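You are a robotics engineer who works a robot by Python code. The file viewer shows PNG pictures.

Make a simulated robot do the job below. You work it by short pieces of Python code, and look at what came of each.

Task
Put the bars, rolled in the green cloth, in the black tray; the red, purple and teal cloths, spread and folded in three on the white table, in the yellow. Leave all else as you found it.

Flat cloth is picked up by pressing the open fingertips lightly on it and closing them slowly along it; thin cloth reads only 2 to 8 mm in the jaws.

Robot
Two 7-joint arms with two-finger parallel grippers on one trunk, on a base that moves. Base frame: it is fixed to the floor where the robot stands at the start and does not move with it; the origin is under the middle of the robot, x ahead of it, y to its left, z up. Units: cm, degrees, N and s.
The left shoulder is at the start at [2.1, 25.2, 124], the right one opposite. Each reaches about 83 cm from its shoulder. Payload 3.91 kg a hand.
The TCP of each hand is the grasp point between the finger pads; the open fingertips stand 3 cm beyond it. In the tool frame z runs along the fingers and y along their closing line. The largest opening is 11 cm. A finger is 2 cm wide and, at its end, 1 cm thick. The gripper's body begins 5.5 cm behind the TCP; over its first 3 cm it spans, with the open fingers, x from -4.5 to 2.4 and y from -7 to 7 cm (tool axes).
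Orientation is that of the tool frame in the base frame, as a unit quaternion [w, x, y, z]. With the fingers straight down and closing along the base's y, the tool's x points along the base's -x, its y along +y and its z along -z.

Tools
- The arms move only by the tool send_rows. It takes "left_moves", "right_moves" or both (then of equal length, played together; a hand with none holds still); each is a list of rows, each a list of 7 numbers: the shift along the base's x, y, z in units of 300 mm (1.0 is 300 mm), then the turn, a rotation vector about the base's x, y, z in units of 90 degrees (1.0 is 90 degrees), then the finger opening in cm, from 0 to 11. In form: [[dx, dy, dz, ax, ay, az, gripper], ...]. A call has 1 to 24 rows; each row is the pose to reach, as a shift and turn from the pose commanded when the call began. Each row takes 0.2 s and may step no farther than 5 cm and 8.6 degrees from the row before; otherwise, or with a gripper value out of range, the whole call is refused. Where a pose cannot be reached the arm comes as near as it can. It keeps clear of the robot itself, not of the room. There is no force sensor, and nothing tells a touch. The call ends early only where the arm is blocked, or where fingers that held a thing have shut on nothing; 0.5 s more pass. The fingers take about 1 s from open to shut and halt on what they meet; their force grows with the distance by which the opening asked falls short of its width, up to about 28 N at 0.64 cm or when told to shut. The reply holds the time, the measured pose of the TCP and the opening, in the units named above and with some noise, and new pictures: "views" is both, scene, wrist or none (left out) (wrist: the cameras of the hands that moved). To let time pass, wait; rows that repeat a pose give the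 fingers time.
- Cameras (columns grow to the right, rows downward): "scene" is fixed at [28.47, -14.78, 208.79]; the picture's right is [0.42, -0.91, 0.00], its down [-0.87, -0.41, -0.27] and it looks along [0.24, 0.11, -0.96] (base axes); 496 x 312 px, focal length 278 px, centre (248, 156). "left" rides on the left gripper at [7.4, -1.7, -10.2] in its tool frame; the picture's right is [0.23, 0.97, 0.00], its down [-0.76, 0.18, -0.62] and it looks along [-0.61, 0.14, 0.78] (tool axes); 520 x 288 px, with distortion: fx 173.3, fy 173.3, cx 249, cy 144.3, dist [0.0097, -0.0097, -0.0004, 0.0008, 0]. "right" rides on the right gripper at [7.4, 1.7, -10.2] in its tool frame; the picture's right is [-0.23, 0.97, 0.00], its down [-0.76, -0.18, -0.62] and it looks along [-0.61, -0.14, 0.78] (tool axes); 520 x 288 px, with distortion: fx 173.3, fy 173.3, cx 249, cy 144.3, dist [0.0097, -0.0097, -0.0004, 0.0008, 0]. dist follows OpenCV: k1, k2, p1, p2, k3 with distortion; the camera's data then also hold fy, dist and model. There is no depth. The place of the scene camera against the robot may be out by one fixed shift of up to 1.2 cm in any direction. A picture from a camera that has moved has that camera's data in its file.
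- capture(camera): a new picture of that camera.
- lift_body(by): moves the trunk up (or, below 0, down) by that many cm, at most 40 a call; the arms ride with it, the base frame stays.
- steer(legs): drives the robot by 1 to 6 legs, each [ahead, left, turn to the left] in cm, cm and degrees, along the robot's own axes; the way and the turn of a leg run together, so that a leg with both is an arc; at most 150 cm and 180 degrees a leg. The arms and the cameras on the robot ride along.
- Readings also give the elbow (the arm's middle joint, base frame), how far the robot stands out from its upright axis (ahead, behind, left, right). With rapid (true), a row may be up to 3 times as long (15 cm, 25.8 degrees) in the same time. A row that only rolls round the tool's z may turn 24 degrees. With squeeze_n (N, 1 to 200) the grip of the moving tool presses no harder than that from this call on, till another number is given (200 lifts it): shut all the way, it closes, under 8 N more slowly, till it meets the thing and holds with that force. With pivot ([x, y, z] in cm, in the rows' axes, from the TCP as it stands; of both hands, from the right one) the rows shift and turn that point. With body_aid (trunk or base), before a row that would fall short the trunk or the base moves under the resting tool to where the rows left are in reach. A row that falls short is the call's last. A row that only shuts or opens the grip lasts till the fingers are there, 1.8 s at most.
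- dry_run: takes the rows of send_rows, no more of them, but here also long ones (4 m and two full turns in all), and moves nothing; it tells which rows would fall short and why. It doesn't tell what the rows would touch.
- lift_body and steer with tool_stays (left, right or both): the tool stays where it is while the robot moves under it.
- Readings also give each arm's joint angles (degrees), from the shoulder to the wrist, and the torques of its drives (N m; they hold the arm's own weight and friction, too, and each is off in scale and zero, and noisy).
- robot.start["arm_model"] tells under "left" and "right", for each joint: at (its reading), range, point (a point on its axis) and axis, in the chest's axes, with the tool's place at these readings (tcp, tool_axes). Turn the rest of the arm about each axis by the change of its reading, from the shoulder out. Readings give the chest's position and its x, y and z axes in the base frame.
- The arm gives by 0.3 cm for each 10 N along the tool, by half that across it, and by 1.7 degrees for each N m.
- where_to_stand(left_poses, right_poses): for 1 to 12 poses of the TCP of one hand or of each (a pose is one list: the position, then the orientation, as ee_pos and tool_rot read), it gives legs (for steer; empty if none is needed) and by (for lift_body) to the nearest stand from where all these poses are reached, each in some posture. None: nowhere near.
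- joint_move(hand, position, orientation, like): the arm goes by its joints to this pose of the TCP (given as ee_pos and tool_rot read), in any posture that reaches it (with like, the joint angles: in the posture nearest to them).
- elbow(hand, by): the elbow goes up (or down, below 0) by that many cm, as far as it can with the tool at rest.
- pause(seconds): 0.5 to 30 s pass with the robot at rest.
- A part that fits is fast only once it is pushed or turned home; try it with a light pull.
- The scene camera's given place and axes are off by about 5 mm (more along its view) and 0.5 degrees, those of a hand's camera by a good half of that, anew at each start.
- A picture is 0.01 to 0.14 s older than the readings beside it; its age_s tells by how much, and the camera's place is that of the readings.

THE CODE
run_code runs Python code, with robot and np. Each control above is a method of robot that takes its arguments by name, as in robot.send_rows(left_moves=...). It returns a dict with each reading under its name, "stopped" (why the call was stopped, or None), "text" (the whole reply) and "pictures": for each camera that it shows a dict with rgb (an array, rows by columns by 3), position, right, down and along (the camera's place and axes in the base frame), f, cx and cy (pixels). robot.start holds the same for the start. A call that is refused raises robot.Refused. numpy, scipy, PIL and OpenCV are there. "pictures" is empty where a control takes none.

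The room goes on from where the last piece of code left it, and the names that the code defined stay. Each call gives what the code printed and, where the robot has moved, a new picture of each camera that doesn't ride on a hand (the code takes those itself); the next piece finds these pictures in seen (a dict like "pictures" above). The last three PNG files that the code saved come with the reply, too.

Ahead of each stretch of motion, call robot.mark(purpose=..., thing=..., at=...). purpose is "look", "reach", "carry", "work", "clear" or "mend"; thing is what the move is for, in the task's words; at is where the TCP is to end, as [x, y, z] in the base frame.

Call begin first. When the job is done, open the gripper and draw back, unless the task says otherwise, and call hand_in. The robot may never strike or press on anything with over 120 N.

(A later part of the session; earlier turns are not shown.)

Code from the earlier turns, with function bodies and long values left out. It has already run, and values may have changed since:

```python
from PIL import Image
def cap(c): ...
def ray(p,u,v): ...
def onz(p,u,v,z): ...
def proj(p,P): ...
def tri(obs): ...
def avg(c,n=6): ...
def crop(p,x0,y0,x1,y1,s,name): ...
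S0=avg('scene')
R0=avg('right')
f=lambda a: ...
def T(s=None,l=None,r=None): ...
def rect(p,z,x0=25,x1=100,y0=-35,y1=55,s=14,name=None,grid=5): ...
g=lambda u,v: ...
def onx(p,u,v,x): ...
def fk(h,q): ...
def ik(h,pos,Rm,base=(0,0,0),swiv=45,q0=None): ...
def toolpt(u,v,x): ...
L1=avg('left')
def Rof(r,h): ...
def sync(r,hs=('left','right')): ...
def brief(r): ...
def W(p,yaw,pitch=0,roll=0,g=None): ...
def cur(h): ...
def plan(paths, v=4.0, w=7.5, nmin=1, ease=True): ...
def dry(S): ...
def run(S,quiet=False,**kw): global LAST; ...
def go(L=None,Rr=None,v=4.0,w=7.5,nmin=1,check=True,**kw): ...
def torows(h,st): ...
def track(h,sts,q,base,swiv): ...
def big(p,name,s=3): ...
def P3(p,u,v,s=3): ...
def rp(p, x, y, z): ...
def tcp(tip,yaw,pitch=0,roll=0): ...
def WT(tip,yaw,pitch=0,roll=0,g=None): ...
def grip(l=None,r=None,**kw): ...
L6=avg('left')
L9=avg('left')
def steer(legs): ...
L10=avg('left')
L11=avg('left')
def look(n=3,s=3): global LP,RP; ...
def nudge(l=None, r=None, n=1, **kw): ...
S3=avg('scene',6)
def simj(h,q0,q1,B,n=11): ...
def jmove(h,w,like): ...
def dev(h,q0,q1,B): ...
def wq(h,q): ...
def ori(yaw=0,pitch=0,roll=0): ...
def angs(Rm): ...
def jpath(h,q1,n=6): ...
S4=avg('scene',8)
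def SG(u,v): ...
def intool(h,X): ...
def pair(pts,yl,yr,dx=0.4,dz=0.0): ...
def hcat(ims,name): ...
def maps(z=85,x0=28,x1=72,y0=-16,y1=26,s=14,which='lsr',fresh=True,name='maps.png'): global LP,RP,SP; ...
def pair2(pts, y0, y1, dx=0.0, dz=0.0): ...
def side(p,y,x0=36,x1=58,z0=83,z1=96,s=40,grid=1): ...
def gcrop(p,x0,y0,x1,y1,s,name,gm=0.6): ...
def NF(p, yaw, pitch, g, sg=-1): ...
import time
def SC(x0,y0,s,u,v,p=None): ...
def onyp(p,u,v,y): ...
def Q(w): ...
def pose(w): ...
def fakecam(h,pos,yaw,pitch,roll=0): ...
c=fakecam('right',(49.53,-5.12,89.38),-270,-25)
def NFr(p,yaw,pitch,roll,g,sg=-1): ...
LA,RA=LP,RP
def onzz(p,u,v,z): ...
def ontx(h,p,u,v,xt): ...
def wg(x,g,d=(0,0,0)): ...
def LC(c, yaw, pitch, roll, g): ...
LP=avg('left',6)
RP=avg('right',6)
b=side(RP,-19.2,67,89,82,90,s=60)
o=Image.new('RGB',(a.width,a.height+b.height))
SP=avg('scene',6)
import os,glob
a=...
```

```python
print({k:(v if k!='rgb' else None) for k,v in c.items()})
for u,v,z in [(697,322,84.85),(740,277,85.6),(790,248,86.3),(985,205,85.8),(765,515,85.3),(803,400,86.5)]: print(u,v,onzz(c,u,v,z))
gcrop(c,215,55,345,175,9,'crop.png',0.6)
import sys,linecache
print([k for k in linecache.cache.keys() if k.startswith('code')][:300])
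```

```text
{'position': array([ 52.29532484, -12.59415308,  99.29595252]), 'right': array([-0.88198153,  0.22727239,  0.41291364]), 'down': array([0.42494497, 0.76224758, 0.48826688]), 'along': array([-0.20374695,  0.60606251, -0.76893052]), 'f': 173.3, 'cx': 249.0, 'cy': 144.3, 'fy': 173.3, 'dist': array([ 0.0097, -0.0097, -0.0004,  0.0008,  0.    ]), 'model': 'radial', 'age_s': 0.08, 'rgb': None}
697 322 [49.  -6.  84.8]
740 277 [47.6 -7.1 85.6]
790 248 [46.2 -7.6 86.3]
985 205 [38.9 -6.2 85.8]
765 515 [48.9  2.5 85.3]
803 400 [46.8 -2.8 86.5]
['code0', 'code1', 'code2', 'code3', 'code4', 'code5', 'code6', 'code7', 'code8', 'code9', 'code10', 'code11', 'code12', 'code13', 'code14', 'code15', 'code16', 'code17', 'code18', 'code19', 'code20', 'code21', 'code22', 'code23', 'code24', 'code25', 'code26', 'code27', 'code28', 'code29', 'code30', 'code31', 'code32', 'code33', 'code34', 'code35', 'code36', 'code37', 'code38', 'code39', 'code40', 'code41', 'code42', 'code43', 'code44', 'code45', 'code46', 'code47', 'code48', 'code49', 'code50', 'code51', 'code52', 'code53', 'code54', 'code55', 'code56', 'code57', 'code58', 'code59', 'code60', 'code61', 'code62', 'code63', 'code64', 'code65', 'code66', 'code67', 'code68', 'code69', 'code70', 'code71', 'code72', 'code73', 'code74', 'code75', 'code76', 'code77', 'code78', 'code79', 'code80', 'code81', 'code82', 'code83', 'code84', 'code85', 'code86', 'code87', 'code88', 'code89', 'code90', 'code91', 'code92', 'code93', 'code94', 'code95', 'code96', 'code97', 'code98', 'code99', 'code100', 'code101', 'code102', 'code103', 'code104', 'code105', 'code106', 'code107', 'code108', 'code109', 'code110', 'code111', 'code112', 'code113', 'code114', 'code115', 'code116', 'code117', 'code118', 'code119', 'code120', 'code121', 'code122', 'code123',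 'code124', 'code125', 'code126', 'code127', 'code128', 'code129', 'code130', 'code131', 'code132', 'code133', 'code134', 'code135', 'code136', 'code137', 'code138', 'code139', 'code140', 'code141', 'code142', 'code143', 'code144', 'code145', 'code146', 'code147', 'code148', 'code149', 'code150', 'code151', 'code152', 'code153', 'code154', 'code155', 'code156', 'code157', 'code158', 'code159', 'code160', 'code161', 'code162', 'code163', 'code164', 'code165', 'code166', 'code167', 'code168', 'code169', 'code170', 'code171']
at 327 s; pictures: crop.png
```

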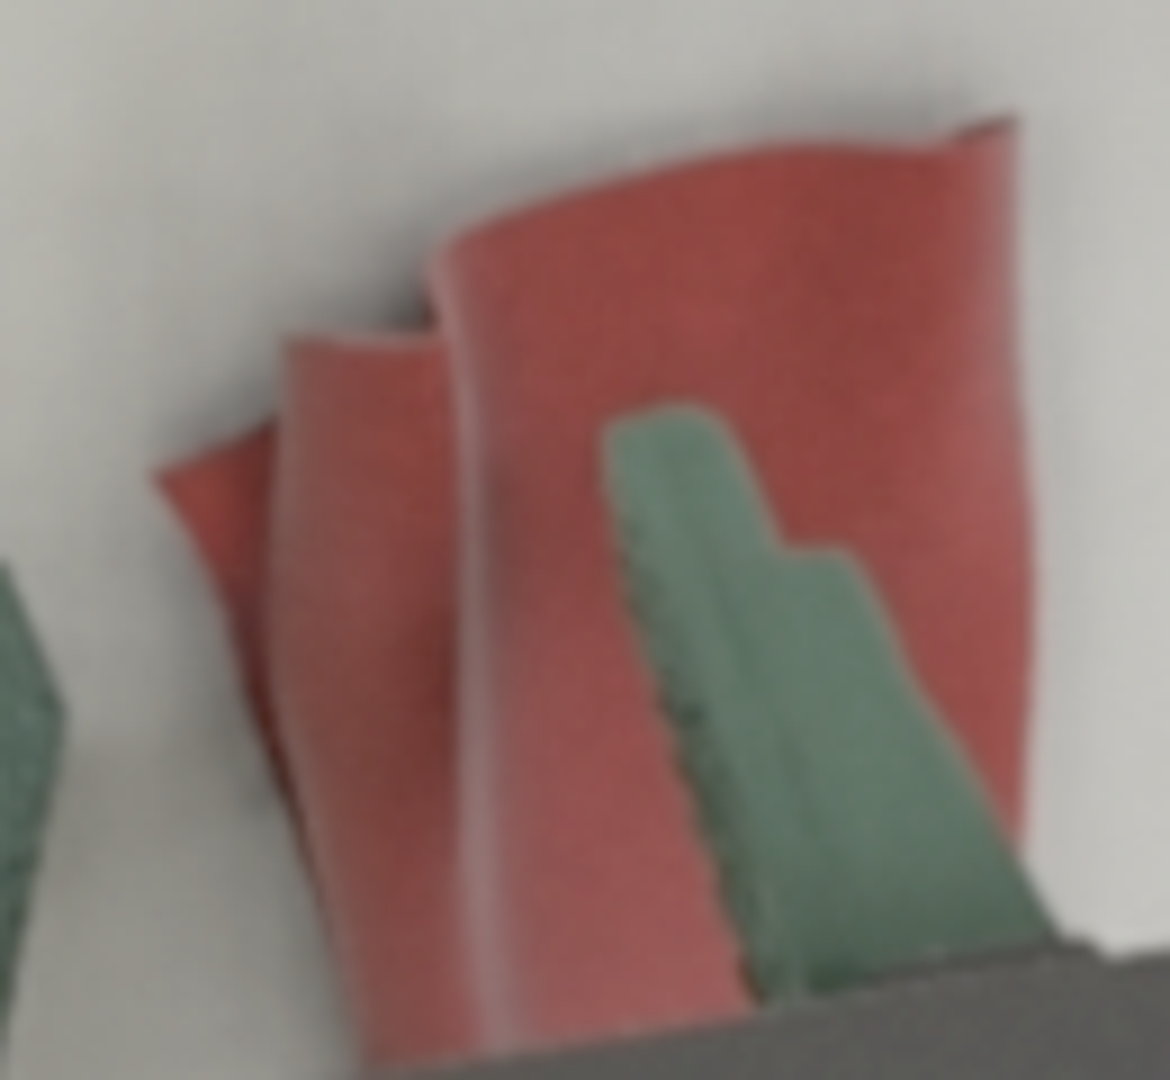

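```python
for k,v in list(globals().items()):
    if isinstance(v,dict) and 'rgb' in v and v['rgb'] is not None:
        a=v['rgb'].astype(int);t=((a[...,1]>50)&(a[...,1]>1.7*a[...,0])&(a[...,2]>1.5*a[...,0])&(a[...,1]>a[...,2]*0.98)&(a[...,1]<1.3*a[...,2]))
        if t.sum()>100: print(k,np.round(v['position'],1),t.sum(),np.argwhere(t).mean(0).round())
hcat([rect(p,86,34,64,20,46,s=20) for p in (S0,S3,S4)],'m2.png')
```

```text
S0 [ 28.5 -14.8 208.8] 508 [149. 174.]
L0 [ 21.    7.9 155.6] 638 [110. 283.]
R0 [ 21.   -8.8 152. ] 988 [ 75. 370.]
L1 [ 42.8  16.5 155.7] 1092 [ 43. 286.]
R1 [ 42.8  -0.3 152.1] 845 [ 25. 350.]
L6 [ 84.2  15.6 100.4] 2234 [254. 483.]
L9 [ 53.2  17.7 107.8] 2778 [127. 250.]
L10 [ 40.3  17.7 107.8] 5400 [111. 157.]
L11 [39.  18.5 98.9] 11164 [146.  86.]
S3 [ 28.5 -14.8 208.8] 499 [147. 174.]
LPo [39.7  9.9 98.7] 859 [206.  73.]
S4 [ 28.5 -14.8 208.8] 500 [147. 174.]
SP [ 28.5 -14.8 208.8] 252 [152. 175.]
at 327 s; pictures: m2.png
```

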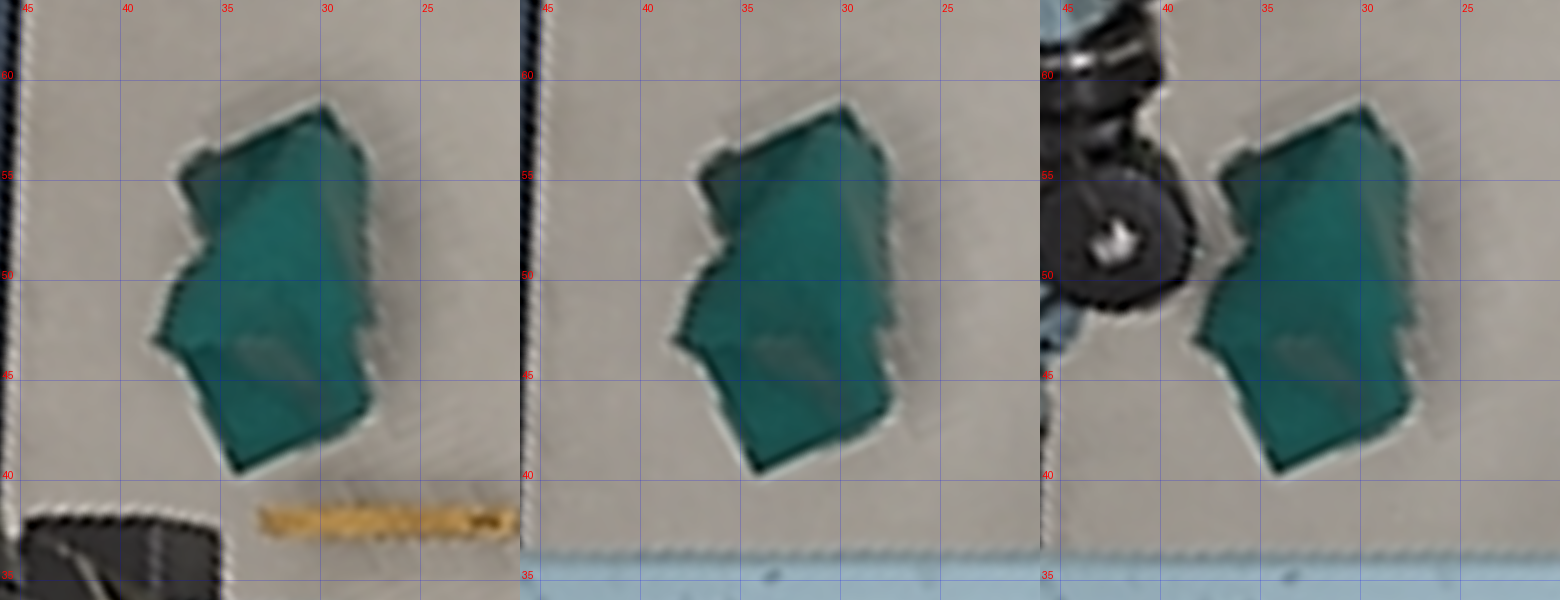

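```python
gcrop(L11,0,60,200,230,7,'a.png',0.6)
hcat([gcrop(L10,85,55,235,175,6,None,0.6),gcrop(L9,195,85,305,175,6,None,0.6)],'b.png')
hcat([gcrop(L6,420,210,520,288,7,None,0.6),gcrop(L1,255,10,320,80,8,None,0.6)],'c.png')
```

```text
at 327 s; pictures: a.png, b.png, c.png
```

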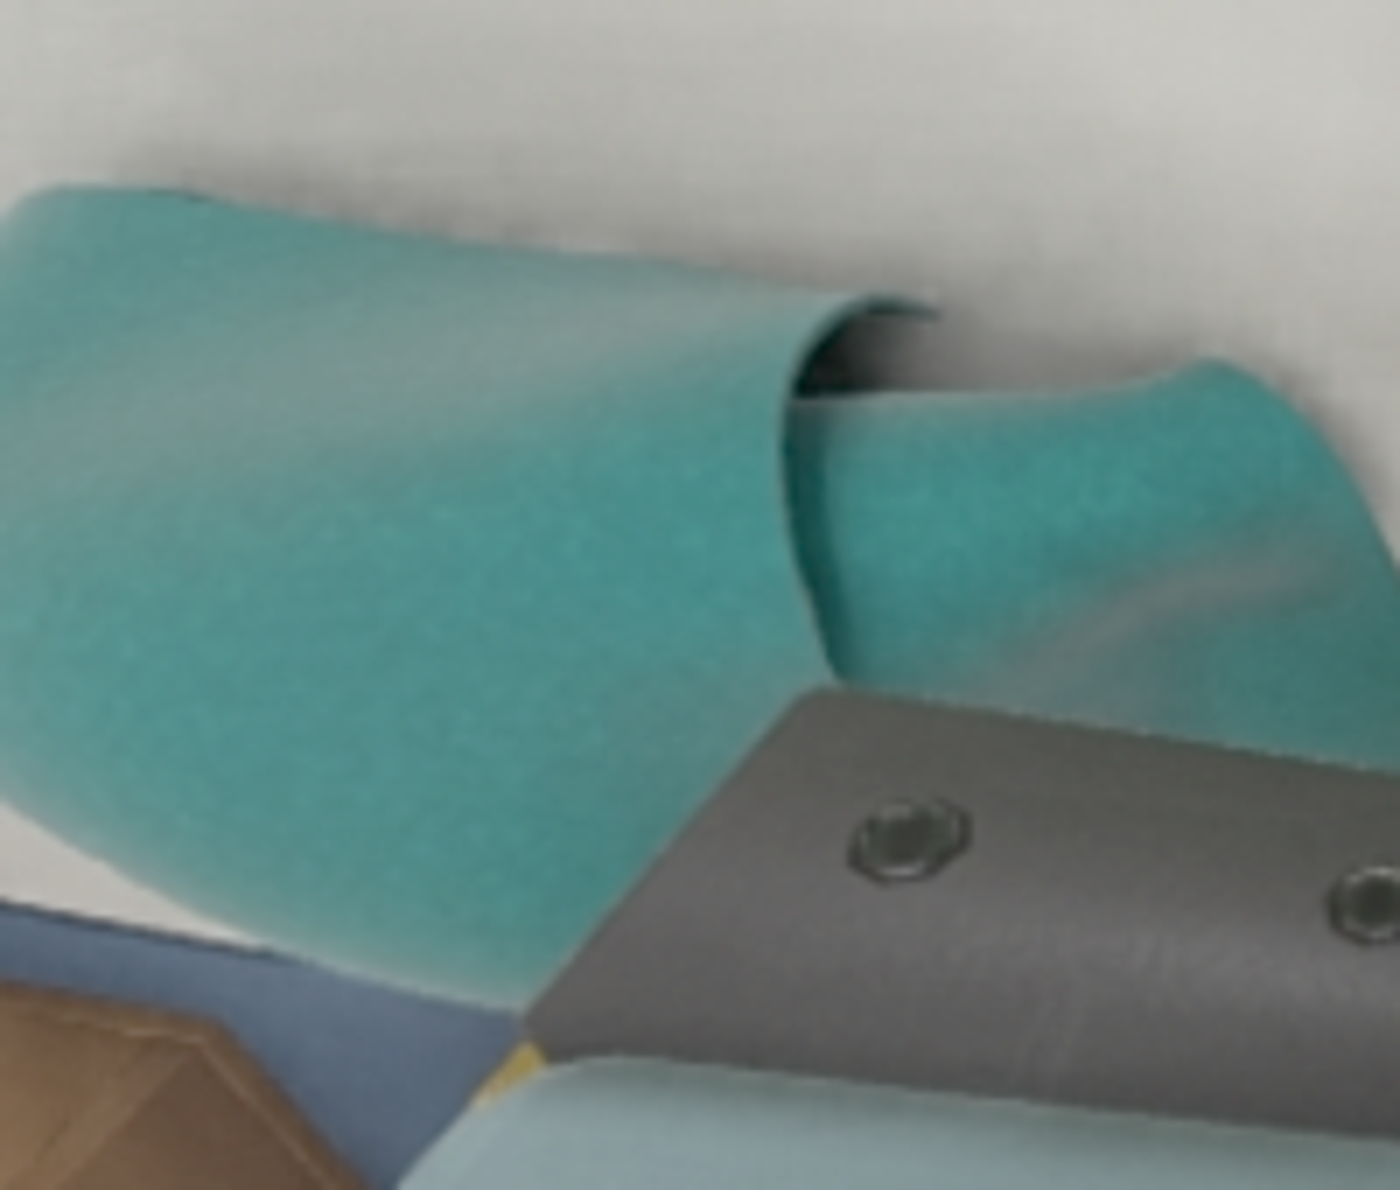

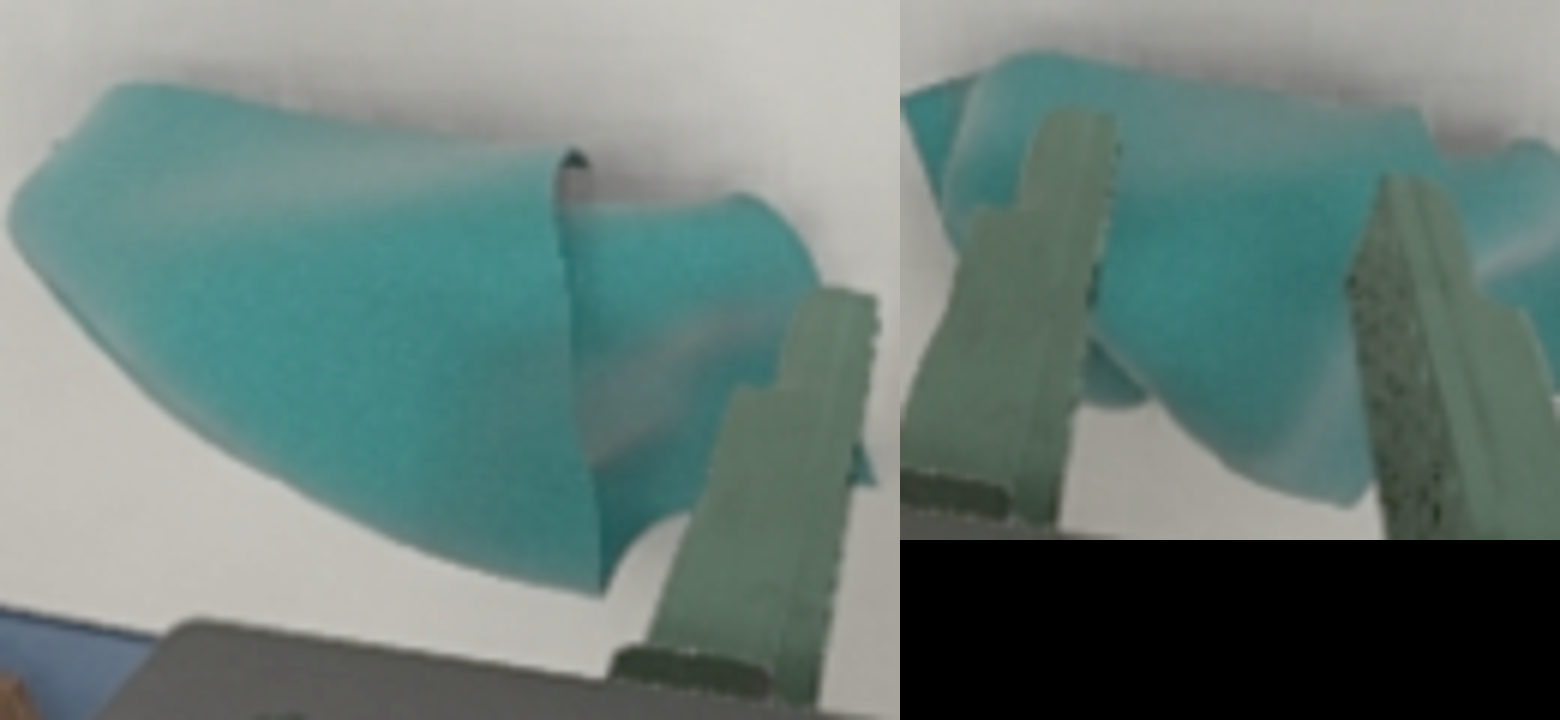

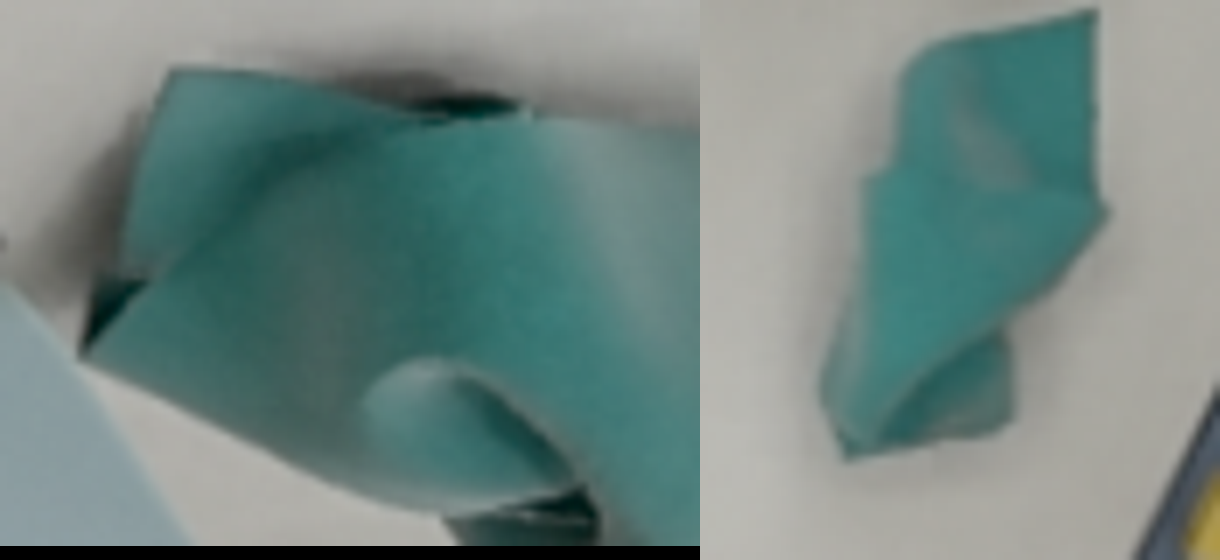

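```python
def C(p,x0,y0,s,u,v): return (p,x0+(u+.5)/s-.5,y0+(v+.5)/s-.5)
a10=lambda u,v:C(L10,85,55,6,u,v); a1=lambda u,v:C(L1,255,10,8,u-700,v); a11=lambda u,v:C(L11,0,60,7,u,v); a9=lambda u,v:C(L9,195,85,6,u-900,v)
print('A',tri([a10(877,487),a1(1097,9)]),onz(*a10(877,487),85.0))
print('F',tri([a10(603,596),a1(1110,212),a9(1350,507)]))
print('B',tri([a10(590,166),a11(940,314)]),onz(*a11(940,314),85))
print('hump',tri([a10(742,193),a11(1213,358),a9(1530,140)]))
print('edge A-F',[onz(*a10(u,v),85.1).round(1) for u,v in((690,515),(640,540))])
hcat([rect(p,85.3,36,62,22,44,s=23) for p in (L10,L1,R0)],'m2.png')
```

```text
A (array([39.62, 33.84, 85.47]), [0.16, 0.16]) [39.44493876 34.18957617 85.        ]
F (array([45.67, 36.26, 88.86]), [0.15, 0.26, 0.15])
B (array([46.86, 27.  , 85.31]), [0.01, 0.01]) [47.05123321 27.19017252 85.        ]
hump (array([43.66, 26.85, 85.35]), [0.04, 0.05, 0.05])
edge A-F [array([44.3, 36.2, 85.1]), array([45.6, 37.4, 85.1])]
at 327 s; pictures: m2.png
```

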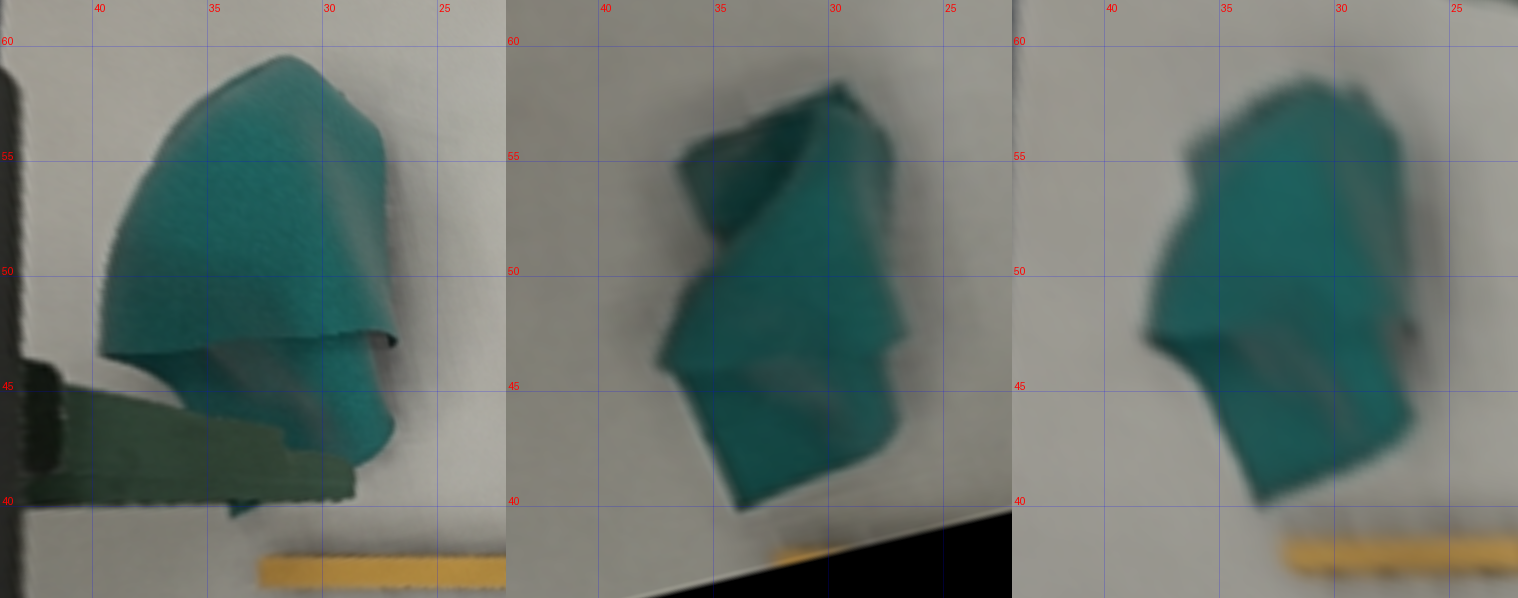

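```python
robot.mark(purpose='reach',thing='teal cloth',at=[41.9,32.6,88])
L=[WT([77,6,97],275,24,-10,7),WT([62,20,100],315,8,-3,6),WT([48,30,98],362,0,0,5.4),WT([42.0,32.6,92.5],384,0,0,5.4)]
Rr=[WT([77,-16,97],-270,14,5,7),WT([66,-15,101],-270,6,28,6),WT([57,-13,103],-270,0,50,5),WT([54,-12,103],-270,0,60,5)]
S=plan({'left':L,'right':Rr},v=3.5,w=7.5)
if dry(S):
    r=run(S);look(3)
```

```text
dry 20 rows: every row is in reach
t 331.1 stopped None
left [42.05, 32.53, 95.4] err [ 0.05 -0.07 -0.1 ] [-0.1 -0.1  0.1] gap 5.49 q [77.5, 61.5, -84.3, 137.6, 70.1, -87.8, 99.7] tau [11.36, 2.28, 6.3, 1.76, 0.1, -0.14, -0.04] elb [31.7, 61.5, 116.62]
right [54.09, -14.58, 104.48] err [ 0.09  0.02 -0.02] [-0.  -0.1  0. ] gap 5.04 q [61.5, 68.2, -57.6, 107.8, 129.8, -58.5, -71.6] tau [15.37, 6.66, 9.62, 1.32, 0.59, 0.23, 0.1] elb [27.48, -46.7, 115.71]
at 331 s; pictures: scene, left.png, right.png
```

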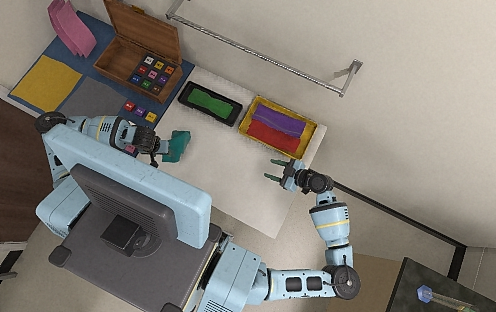

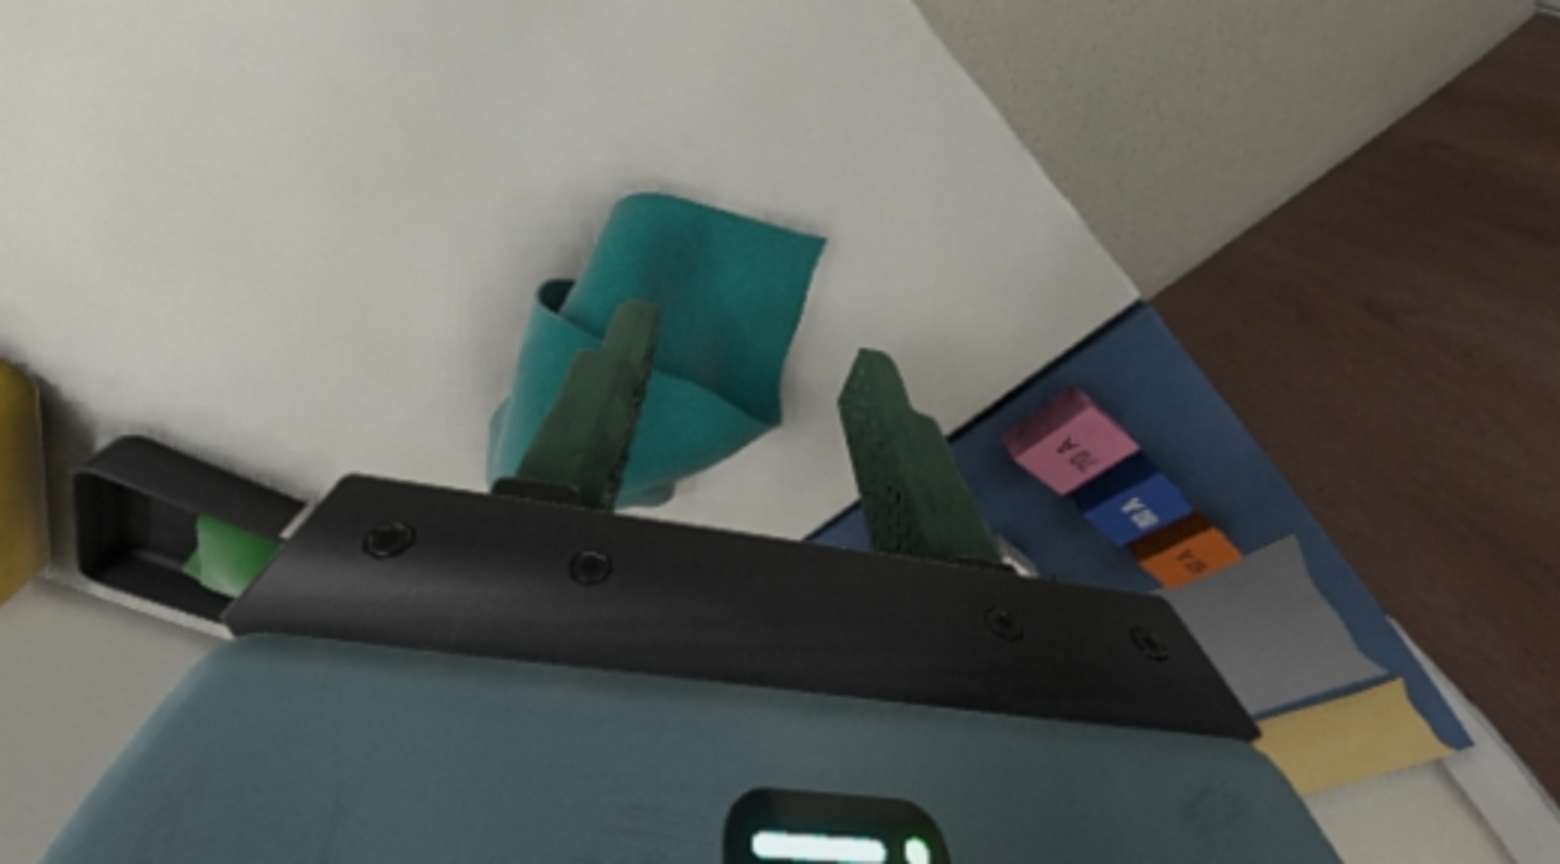

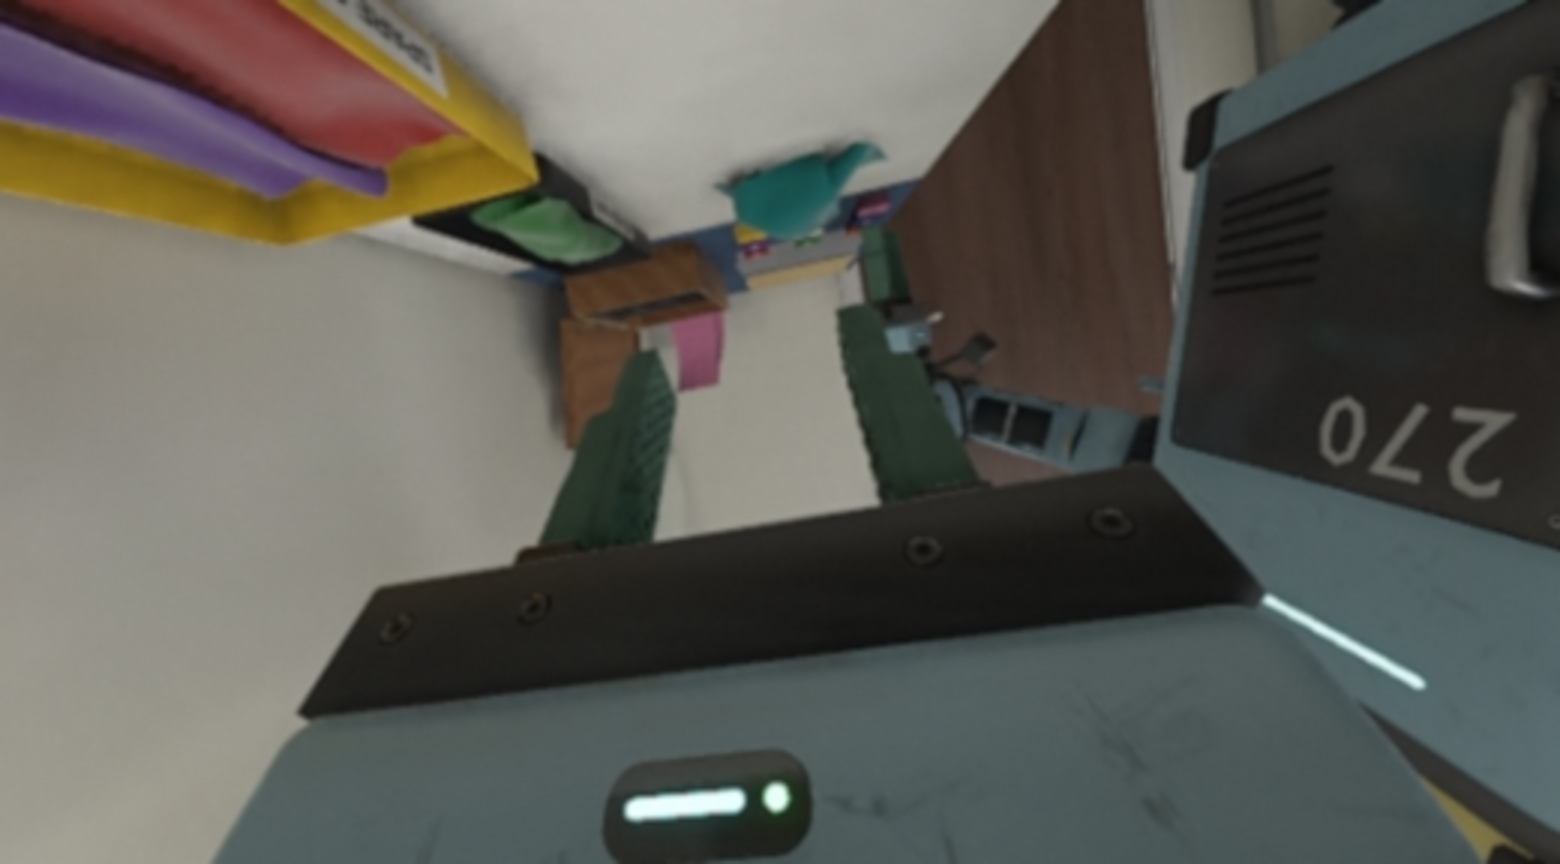

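```python
LT=LP;RT=RP
print('A',tri([P3(LP,827,238),a10(877,487),a1(1097,9)]),onzz(LP,827,238,85.05),tri([P3(LP,827,238),P3(RP,888,158)]))
print('F',tri([P3(LP,780,425),a10(603,596),a1(1110,212)]))
for z in (85.05,86):
    print(z,'hem',[onzz(LP,u,v,z) for u,v in((827,238),(808,290),(795,335),(783,380))])
    print(z,'long',[onzz(LP,u,v,z) for u,v in((780,228),(730,212),(680,198),(640,194),(615,205))])
gcrop(LP,150,45,300,180,8,'a.png',0.6);gcrop(RP,230,35,310,90,14,'b.png',0.6)
SP=avg('scene',4);hcat([rect(SP,86.3,64,92,-26,12,s=25)],'m2.png')
```

```text
A (array([39.57, 34.19, 84.99]), [0.24, 0.12, 0.29]) [39.5 34.4 85. ] (array([39.98, 34.73, 84.43]), [0.38, 0.38])
F (array([45.82, 36.74, 88.32]), [0.29, 0.13, 0.28])
85.05 hem [array([39.5, 34.4, 85. ]), array([41.5, 35.2, 85. ]), array([43.4, 36.1, 85. ]), array([45.6, 37.2, 85. ])]
85.05 long [array([40.3, 32.7, 85. ]), array([41. , 30.8, 85. ]), array([41.7, 29.1, 85. ]), array([42.5, 27.8, 85. ]), array([43.4, 27.3, 85. ])]
86 hem [array([39.3, 34.1, 86. ]), array([41.3, 34.9, 86. ]), array([43.1, 35.8, 86. ]), array([45.1, 36.8, 86. ])]
86 long [array([40.1, 32.5, 86. ]), array([40.8, 30.7, 86. ]), array([41.5, 29. , 86. ]), array([42.2, 27.8, 86. ]), array([43.1, 27.3, 86. ])]
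at 331 s; pictures: a.png, b.png, m2.png
```

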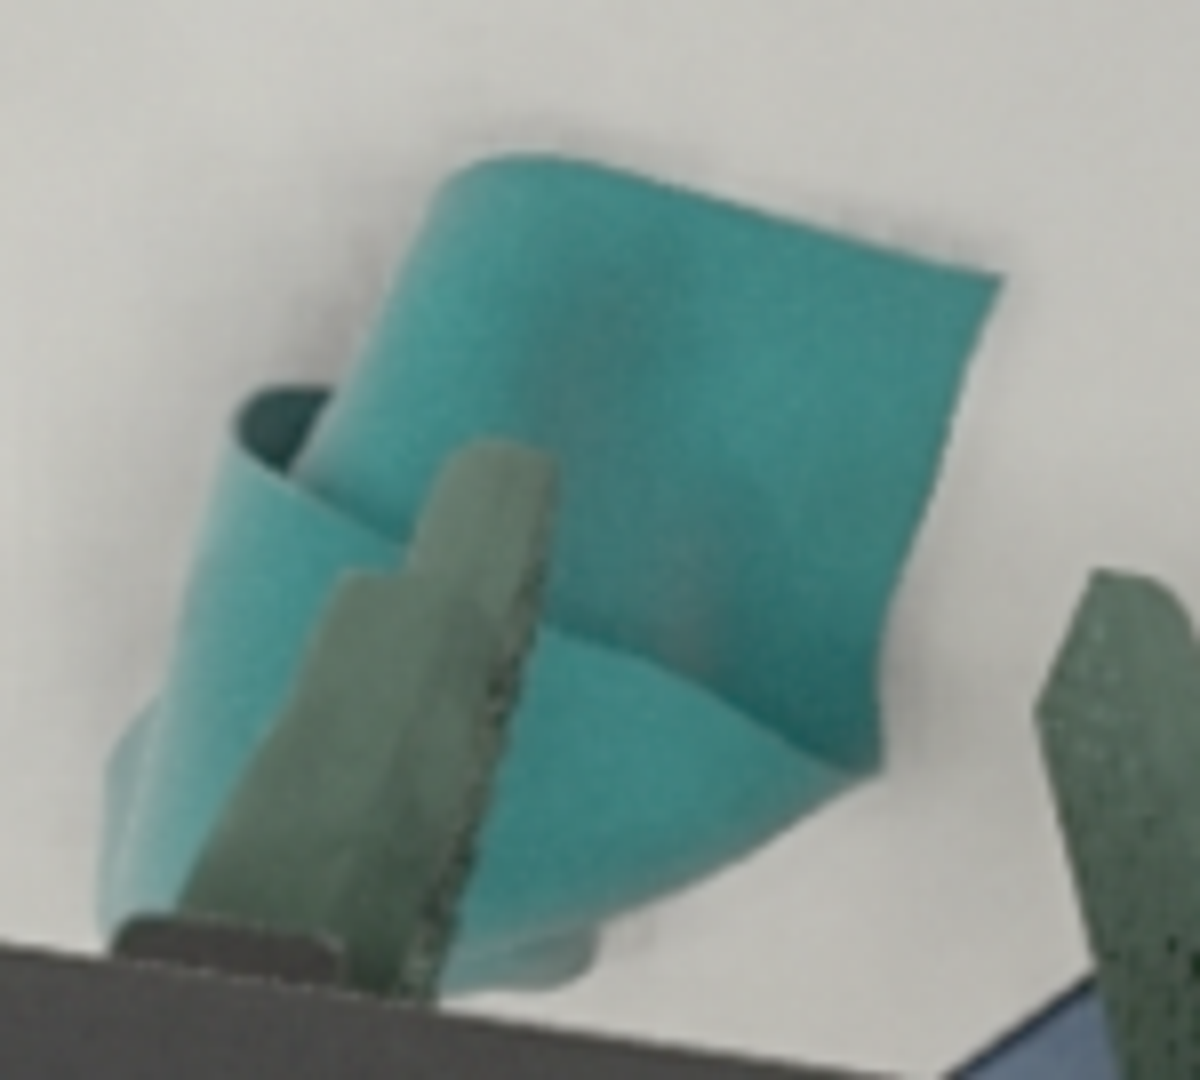

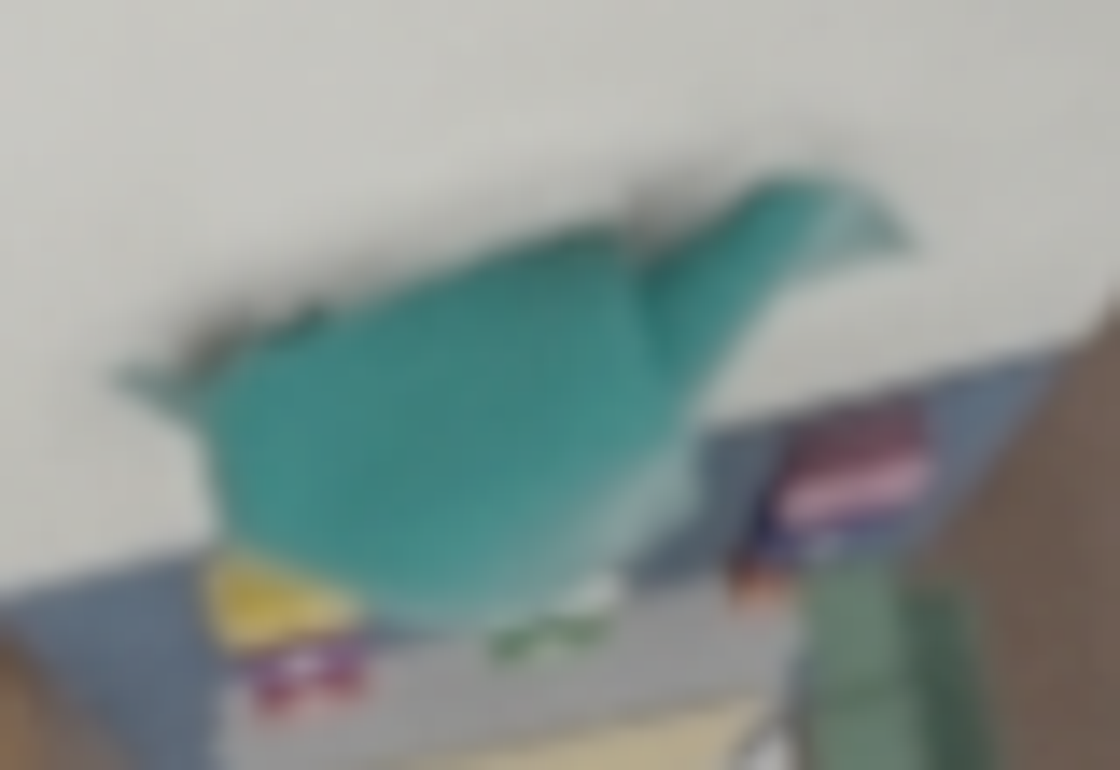

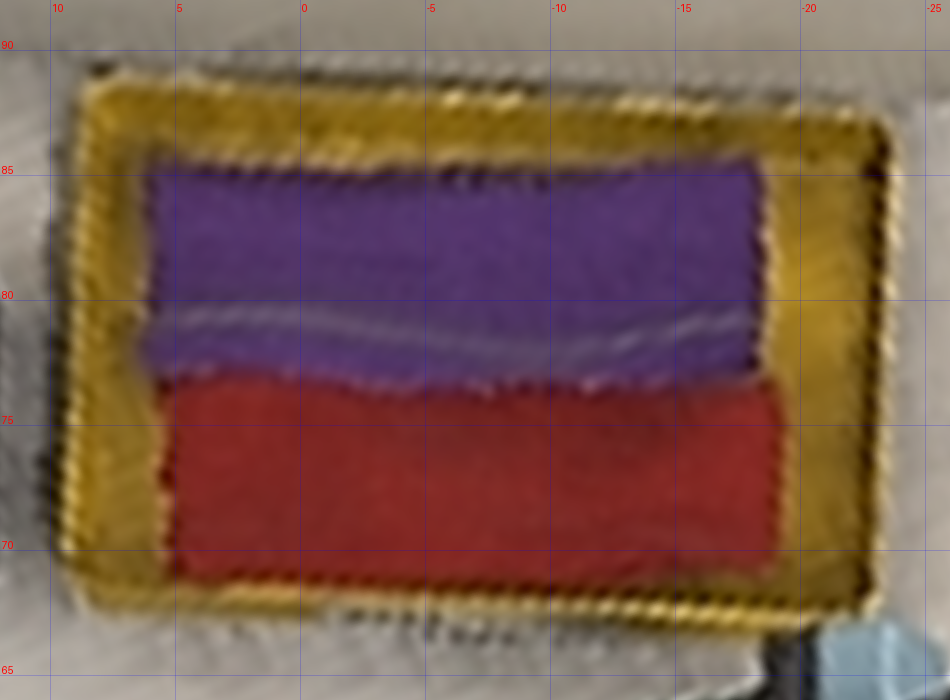

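```python
e1=np.array([0.92,0.39,0]);e2=np.array([0.39,-0.92,0]);A=np.array([39.5,34.4,0])
c0=A+1.7*e1+2.1*e2
r=go([WT(c0+[0,0,86.6],383,0.7,-1.7,5.0),WT(c0+[0,0,84.95],383,0.7,-1.7,5.0)],v=[2.0,0.6])
LP=avg('left',3);gcrop(LP,160,50,330,190,7,'a.png',0.6)
```

```text
dry 6 rows: every row is in reach
t 332.4 stopped None
left [41.93, 33.19, 88.06] err [ 0.08 -0.03  0.11] [0.3 0.1 0.1] gap 5.08 q [69.7, 61.2, -90.2, 131.3, 59.0, -77.9, 95.9] tau [9.46, 3.26, 5.17, 1.79, -0.1, 0.06, -0.09] elb [30.39, 61.4, 114.21]
right [54.07, -14.56, 104.5] err [0.07 0.04 0.  ] [-0.  -0.1  0. ] gap 5.04 q [61.3, 68.0, -57.8, 107.5, 129.8, -58.6, -71.7] tau [14.65, 7.04, 9.18, 1.06, 0.62, 0.29, -0.03] elb [27.5, -46.59, 115.69]
at 333 s; pictures: scene, a.png
```

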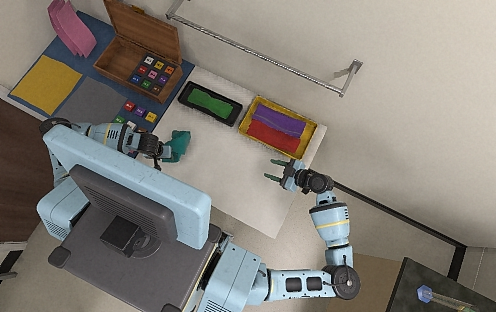

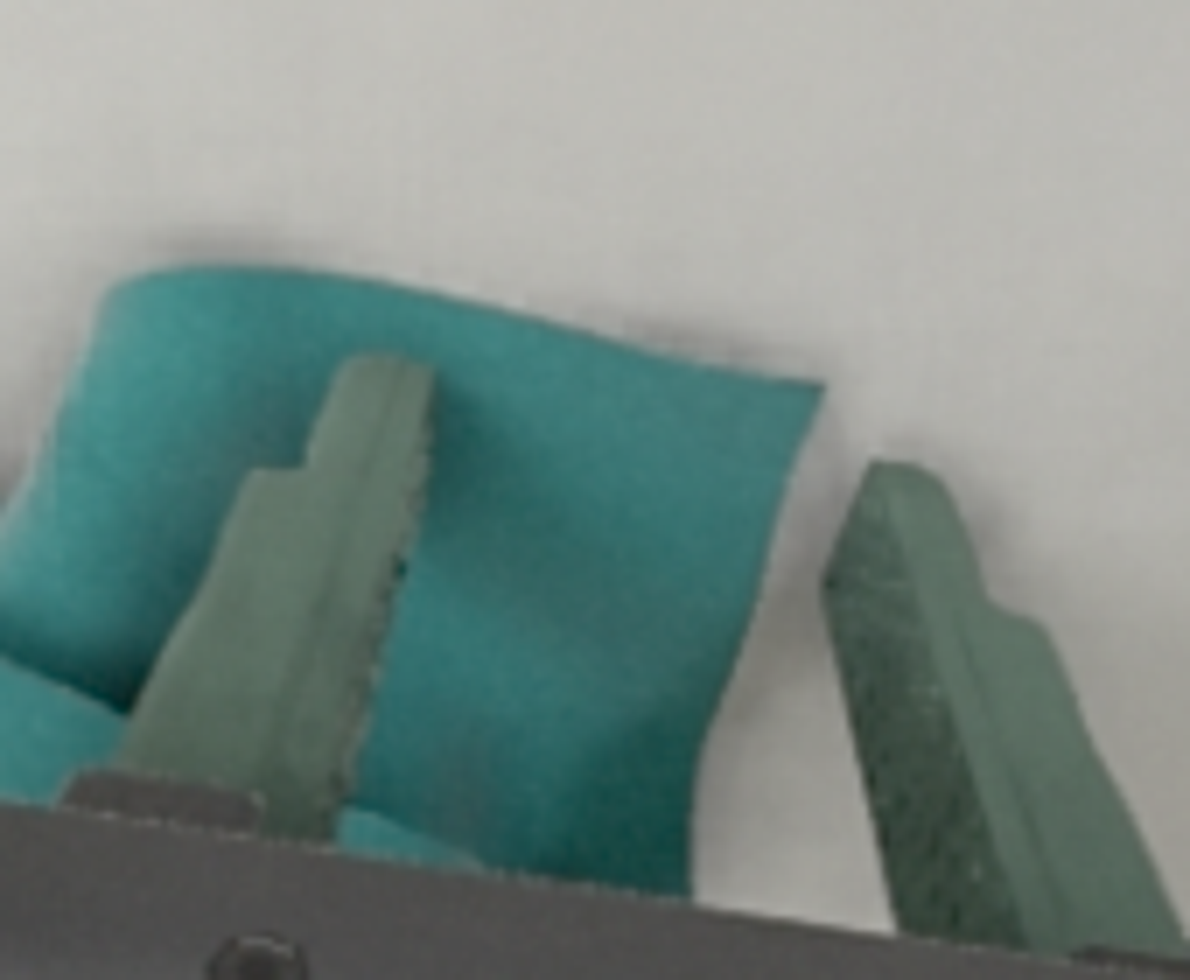

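```python
S=plan({'left':[WT(c0+0.7*e2+[0,0,84.95],383,0.9,-2.3,2.6)]},v=0.15,w=4,ease=False);print(len(S['left']))
r=run(S)
LP=avg('left',2);gcrop(LP,160,50,330,190,7,'a.png',0.6)
```

```text
5
t 334.0 stopped None
left [42.12, 32.56, 88.0] err [ 0.01 -0.05  0.05] [ 0.2  0.2 -0. ] gap 2.42 q [69.6, 60.3, -89.9, 131.0, 59.1, -77.7, 96.1] tau [10.16, 2.39, 5.81, 2.4, 0.02, 0.27, 0.04] elb [30.79, 61.11, 113.9]
right [54.06, -14.54, 104.49] err [ 0.06  0.06 -0.01] [-0.  -0.1  0. ] gap 5.04 q [61.3, 68.0, -57.8, 107.5, 129.8, -58.6, -71.7] tau [14.72, 7.29, 9.47, 1.73, 0.56, 0.28, 0.06] elb [27.5, -46.59, 115.69]
at 334 s; pictures: scene, a.png
```

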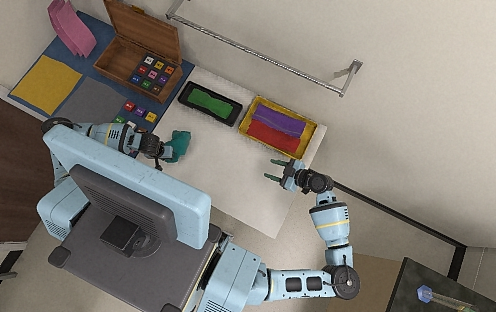

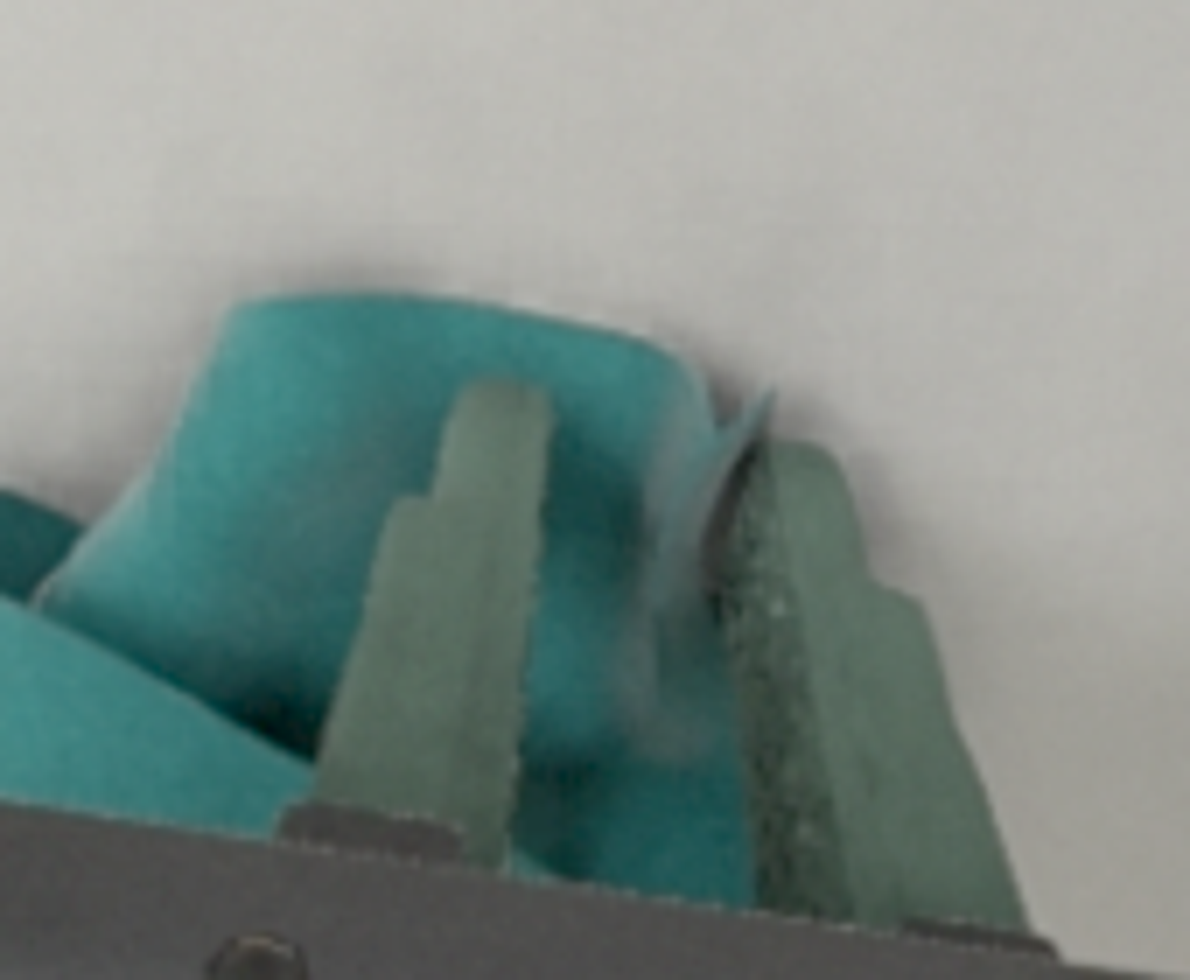

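```python
S=plan({'left':[WT(c0+1.4*e2+[0,0,84.92],383,0.9,-2.3,0)]},v=0.15,w=4,ease=False);print(len(S['left']))
r=run(S)
LP=avg('left',2);gcrop(LP,160,50,330,190,7,'a.png',0.6)
for z,ro,p in((122,-45,0),(122,-45,15),(120,-40,10),(124,-50,15)):
    L=[WT([43.5,31.5,90],380,0,-2,0),WT([48,28,101],350,2,-10,0),WT([52,20,113],305,p*.6,ro*.6,0),WT([55,11,z],270,p,ro,0)]
    dry(plan({'left':L},v=3))
```

```text
5
t 335.4 stopped None
left [42.39, 31.93, 88.03] err [ 0.01 -0.03  0.11] [-0.2  0.  -0. ] gap 0.63 q [69.6, 59.3, -89.6, 130.5, 59.2, -77.7, 96.4] tau [9.79, 2.65, 4.99, 1.87, -0.02, 0.07, 0.03] elb [31.21, 60.81, 113.7]
right [54.06, -14.56, 104.47] err [ 0.06  0.04 -0.03] [-0.  -0.1  0. ] gap 5.04 q [61.3, 68.0, -57.8, 107.5, 129.8, -58.6, -71.7] tau [14.97, 6.65, 9.7, 1.77, 0.6, 0.3, 0.06] elb [27.5, -46.59, 115.69]
dry 21 rows: every row is in reach
dry 21 rows: every row is in reach
dry 21 rows: every row is in reach
dry 22 rows: every row is in reach
at 335 s; pictures: scene, a.png
```

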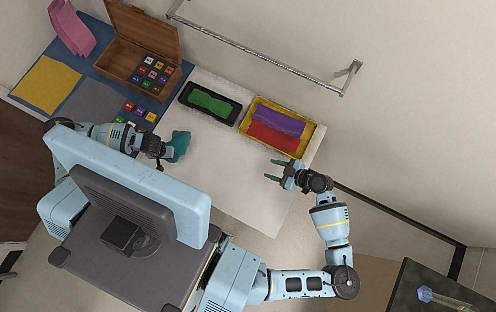

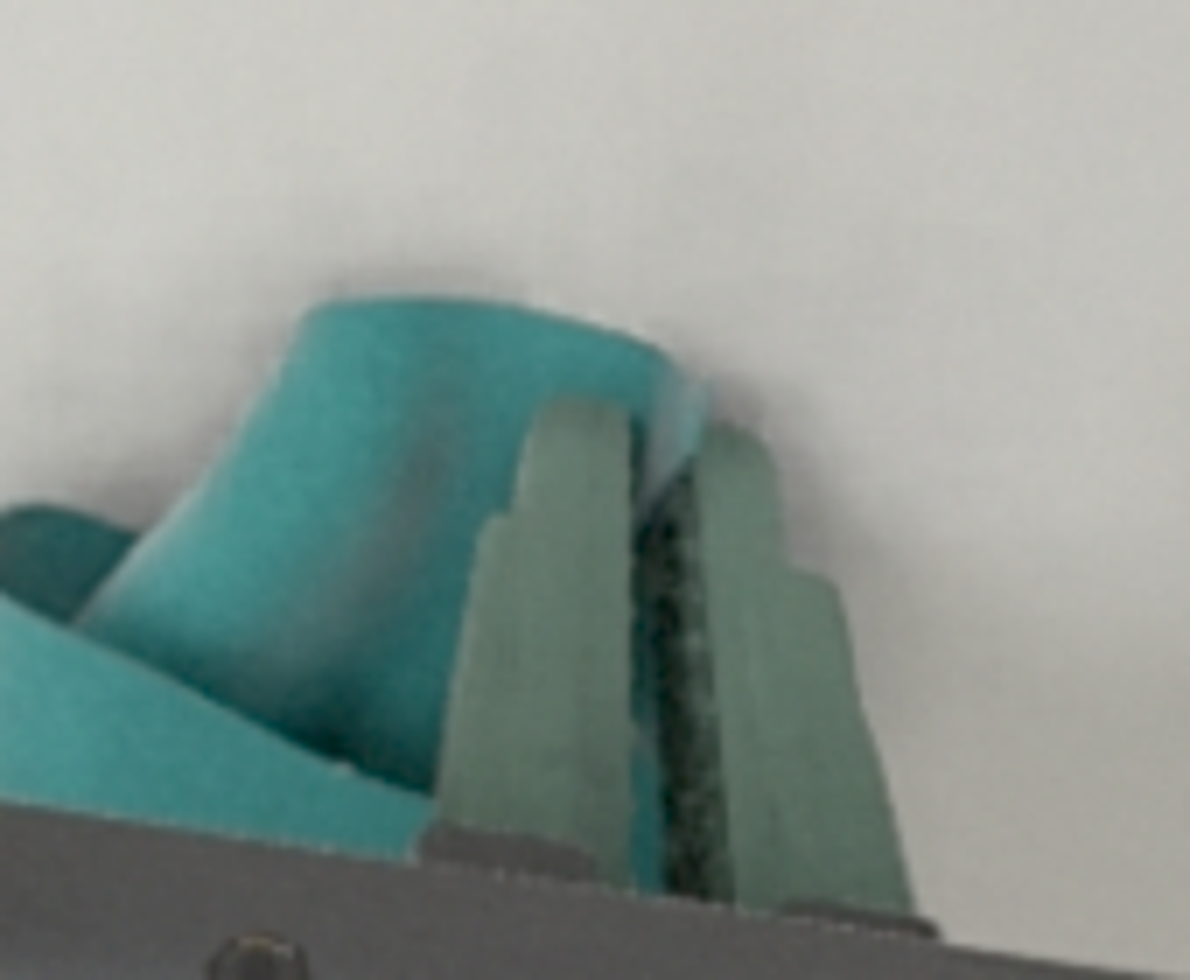

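```python
robot.mark(purpose='carry',thing='teal cloth',at=[55,13,124])
L=[WT([43.3,31.5,90],380,0,-2,0),WT([47.5,29,101],352,2,-10,0),WT([52,22,113],308,5,-26,0),WT([55,11,122],270,8,-42,0)]
r=go(L,v=[1.5,2.8,3,2.6],w=7)
time.sleep(1.5)
look(2);SP=avg('scene',2);gcrop(SP,150,70,300,200,7,'s.png',0.8)
```

```text
dry 23 rows: every row is in reach
t 340.4 stopped None
left [54.77, 12.92, 124.14] err [ 0.08 -0.09 -0.07] [-0.1 -0.3  0.1] gap 0.24 q [97.8, 35.7, -58.8, 111.3, 100.7, -75.3, -16.6] tau [17.19, 0.4, 7.52, -0.63, -0.01, 0.57, 0.02] elb [43.29, 51.1, 123.4]
right [54.09, -14.55, 104.48] err [ 0.09  0.05 -0.02] [-0.  -0.1  0. ] gap 5.04 q [61.5, 68.1, -57.6, 107.7, 129.8, -58.6, -71.6] tau [14.53, 7.38, 9.47, 1.93, 0.63, 0.33, 0.04] elb [27.5, -46.59, 115.69]
at 345 s; pictures: scene, left.png, right.png, s.png
```

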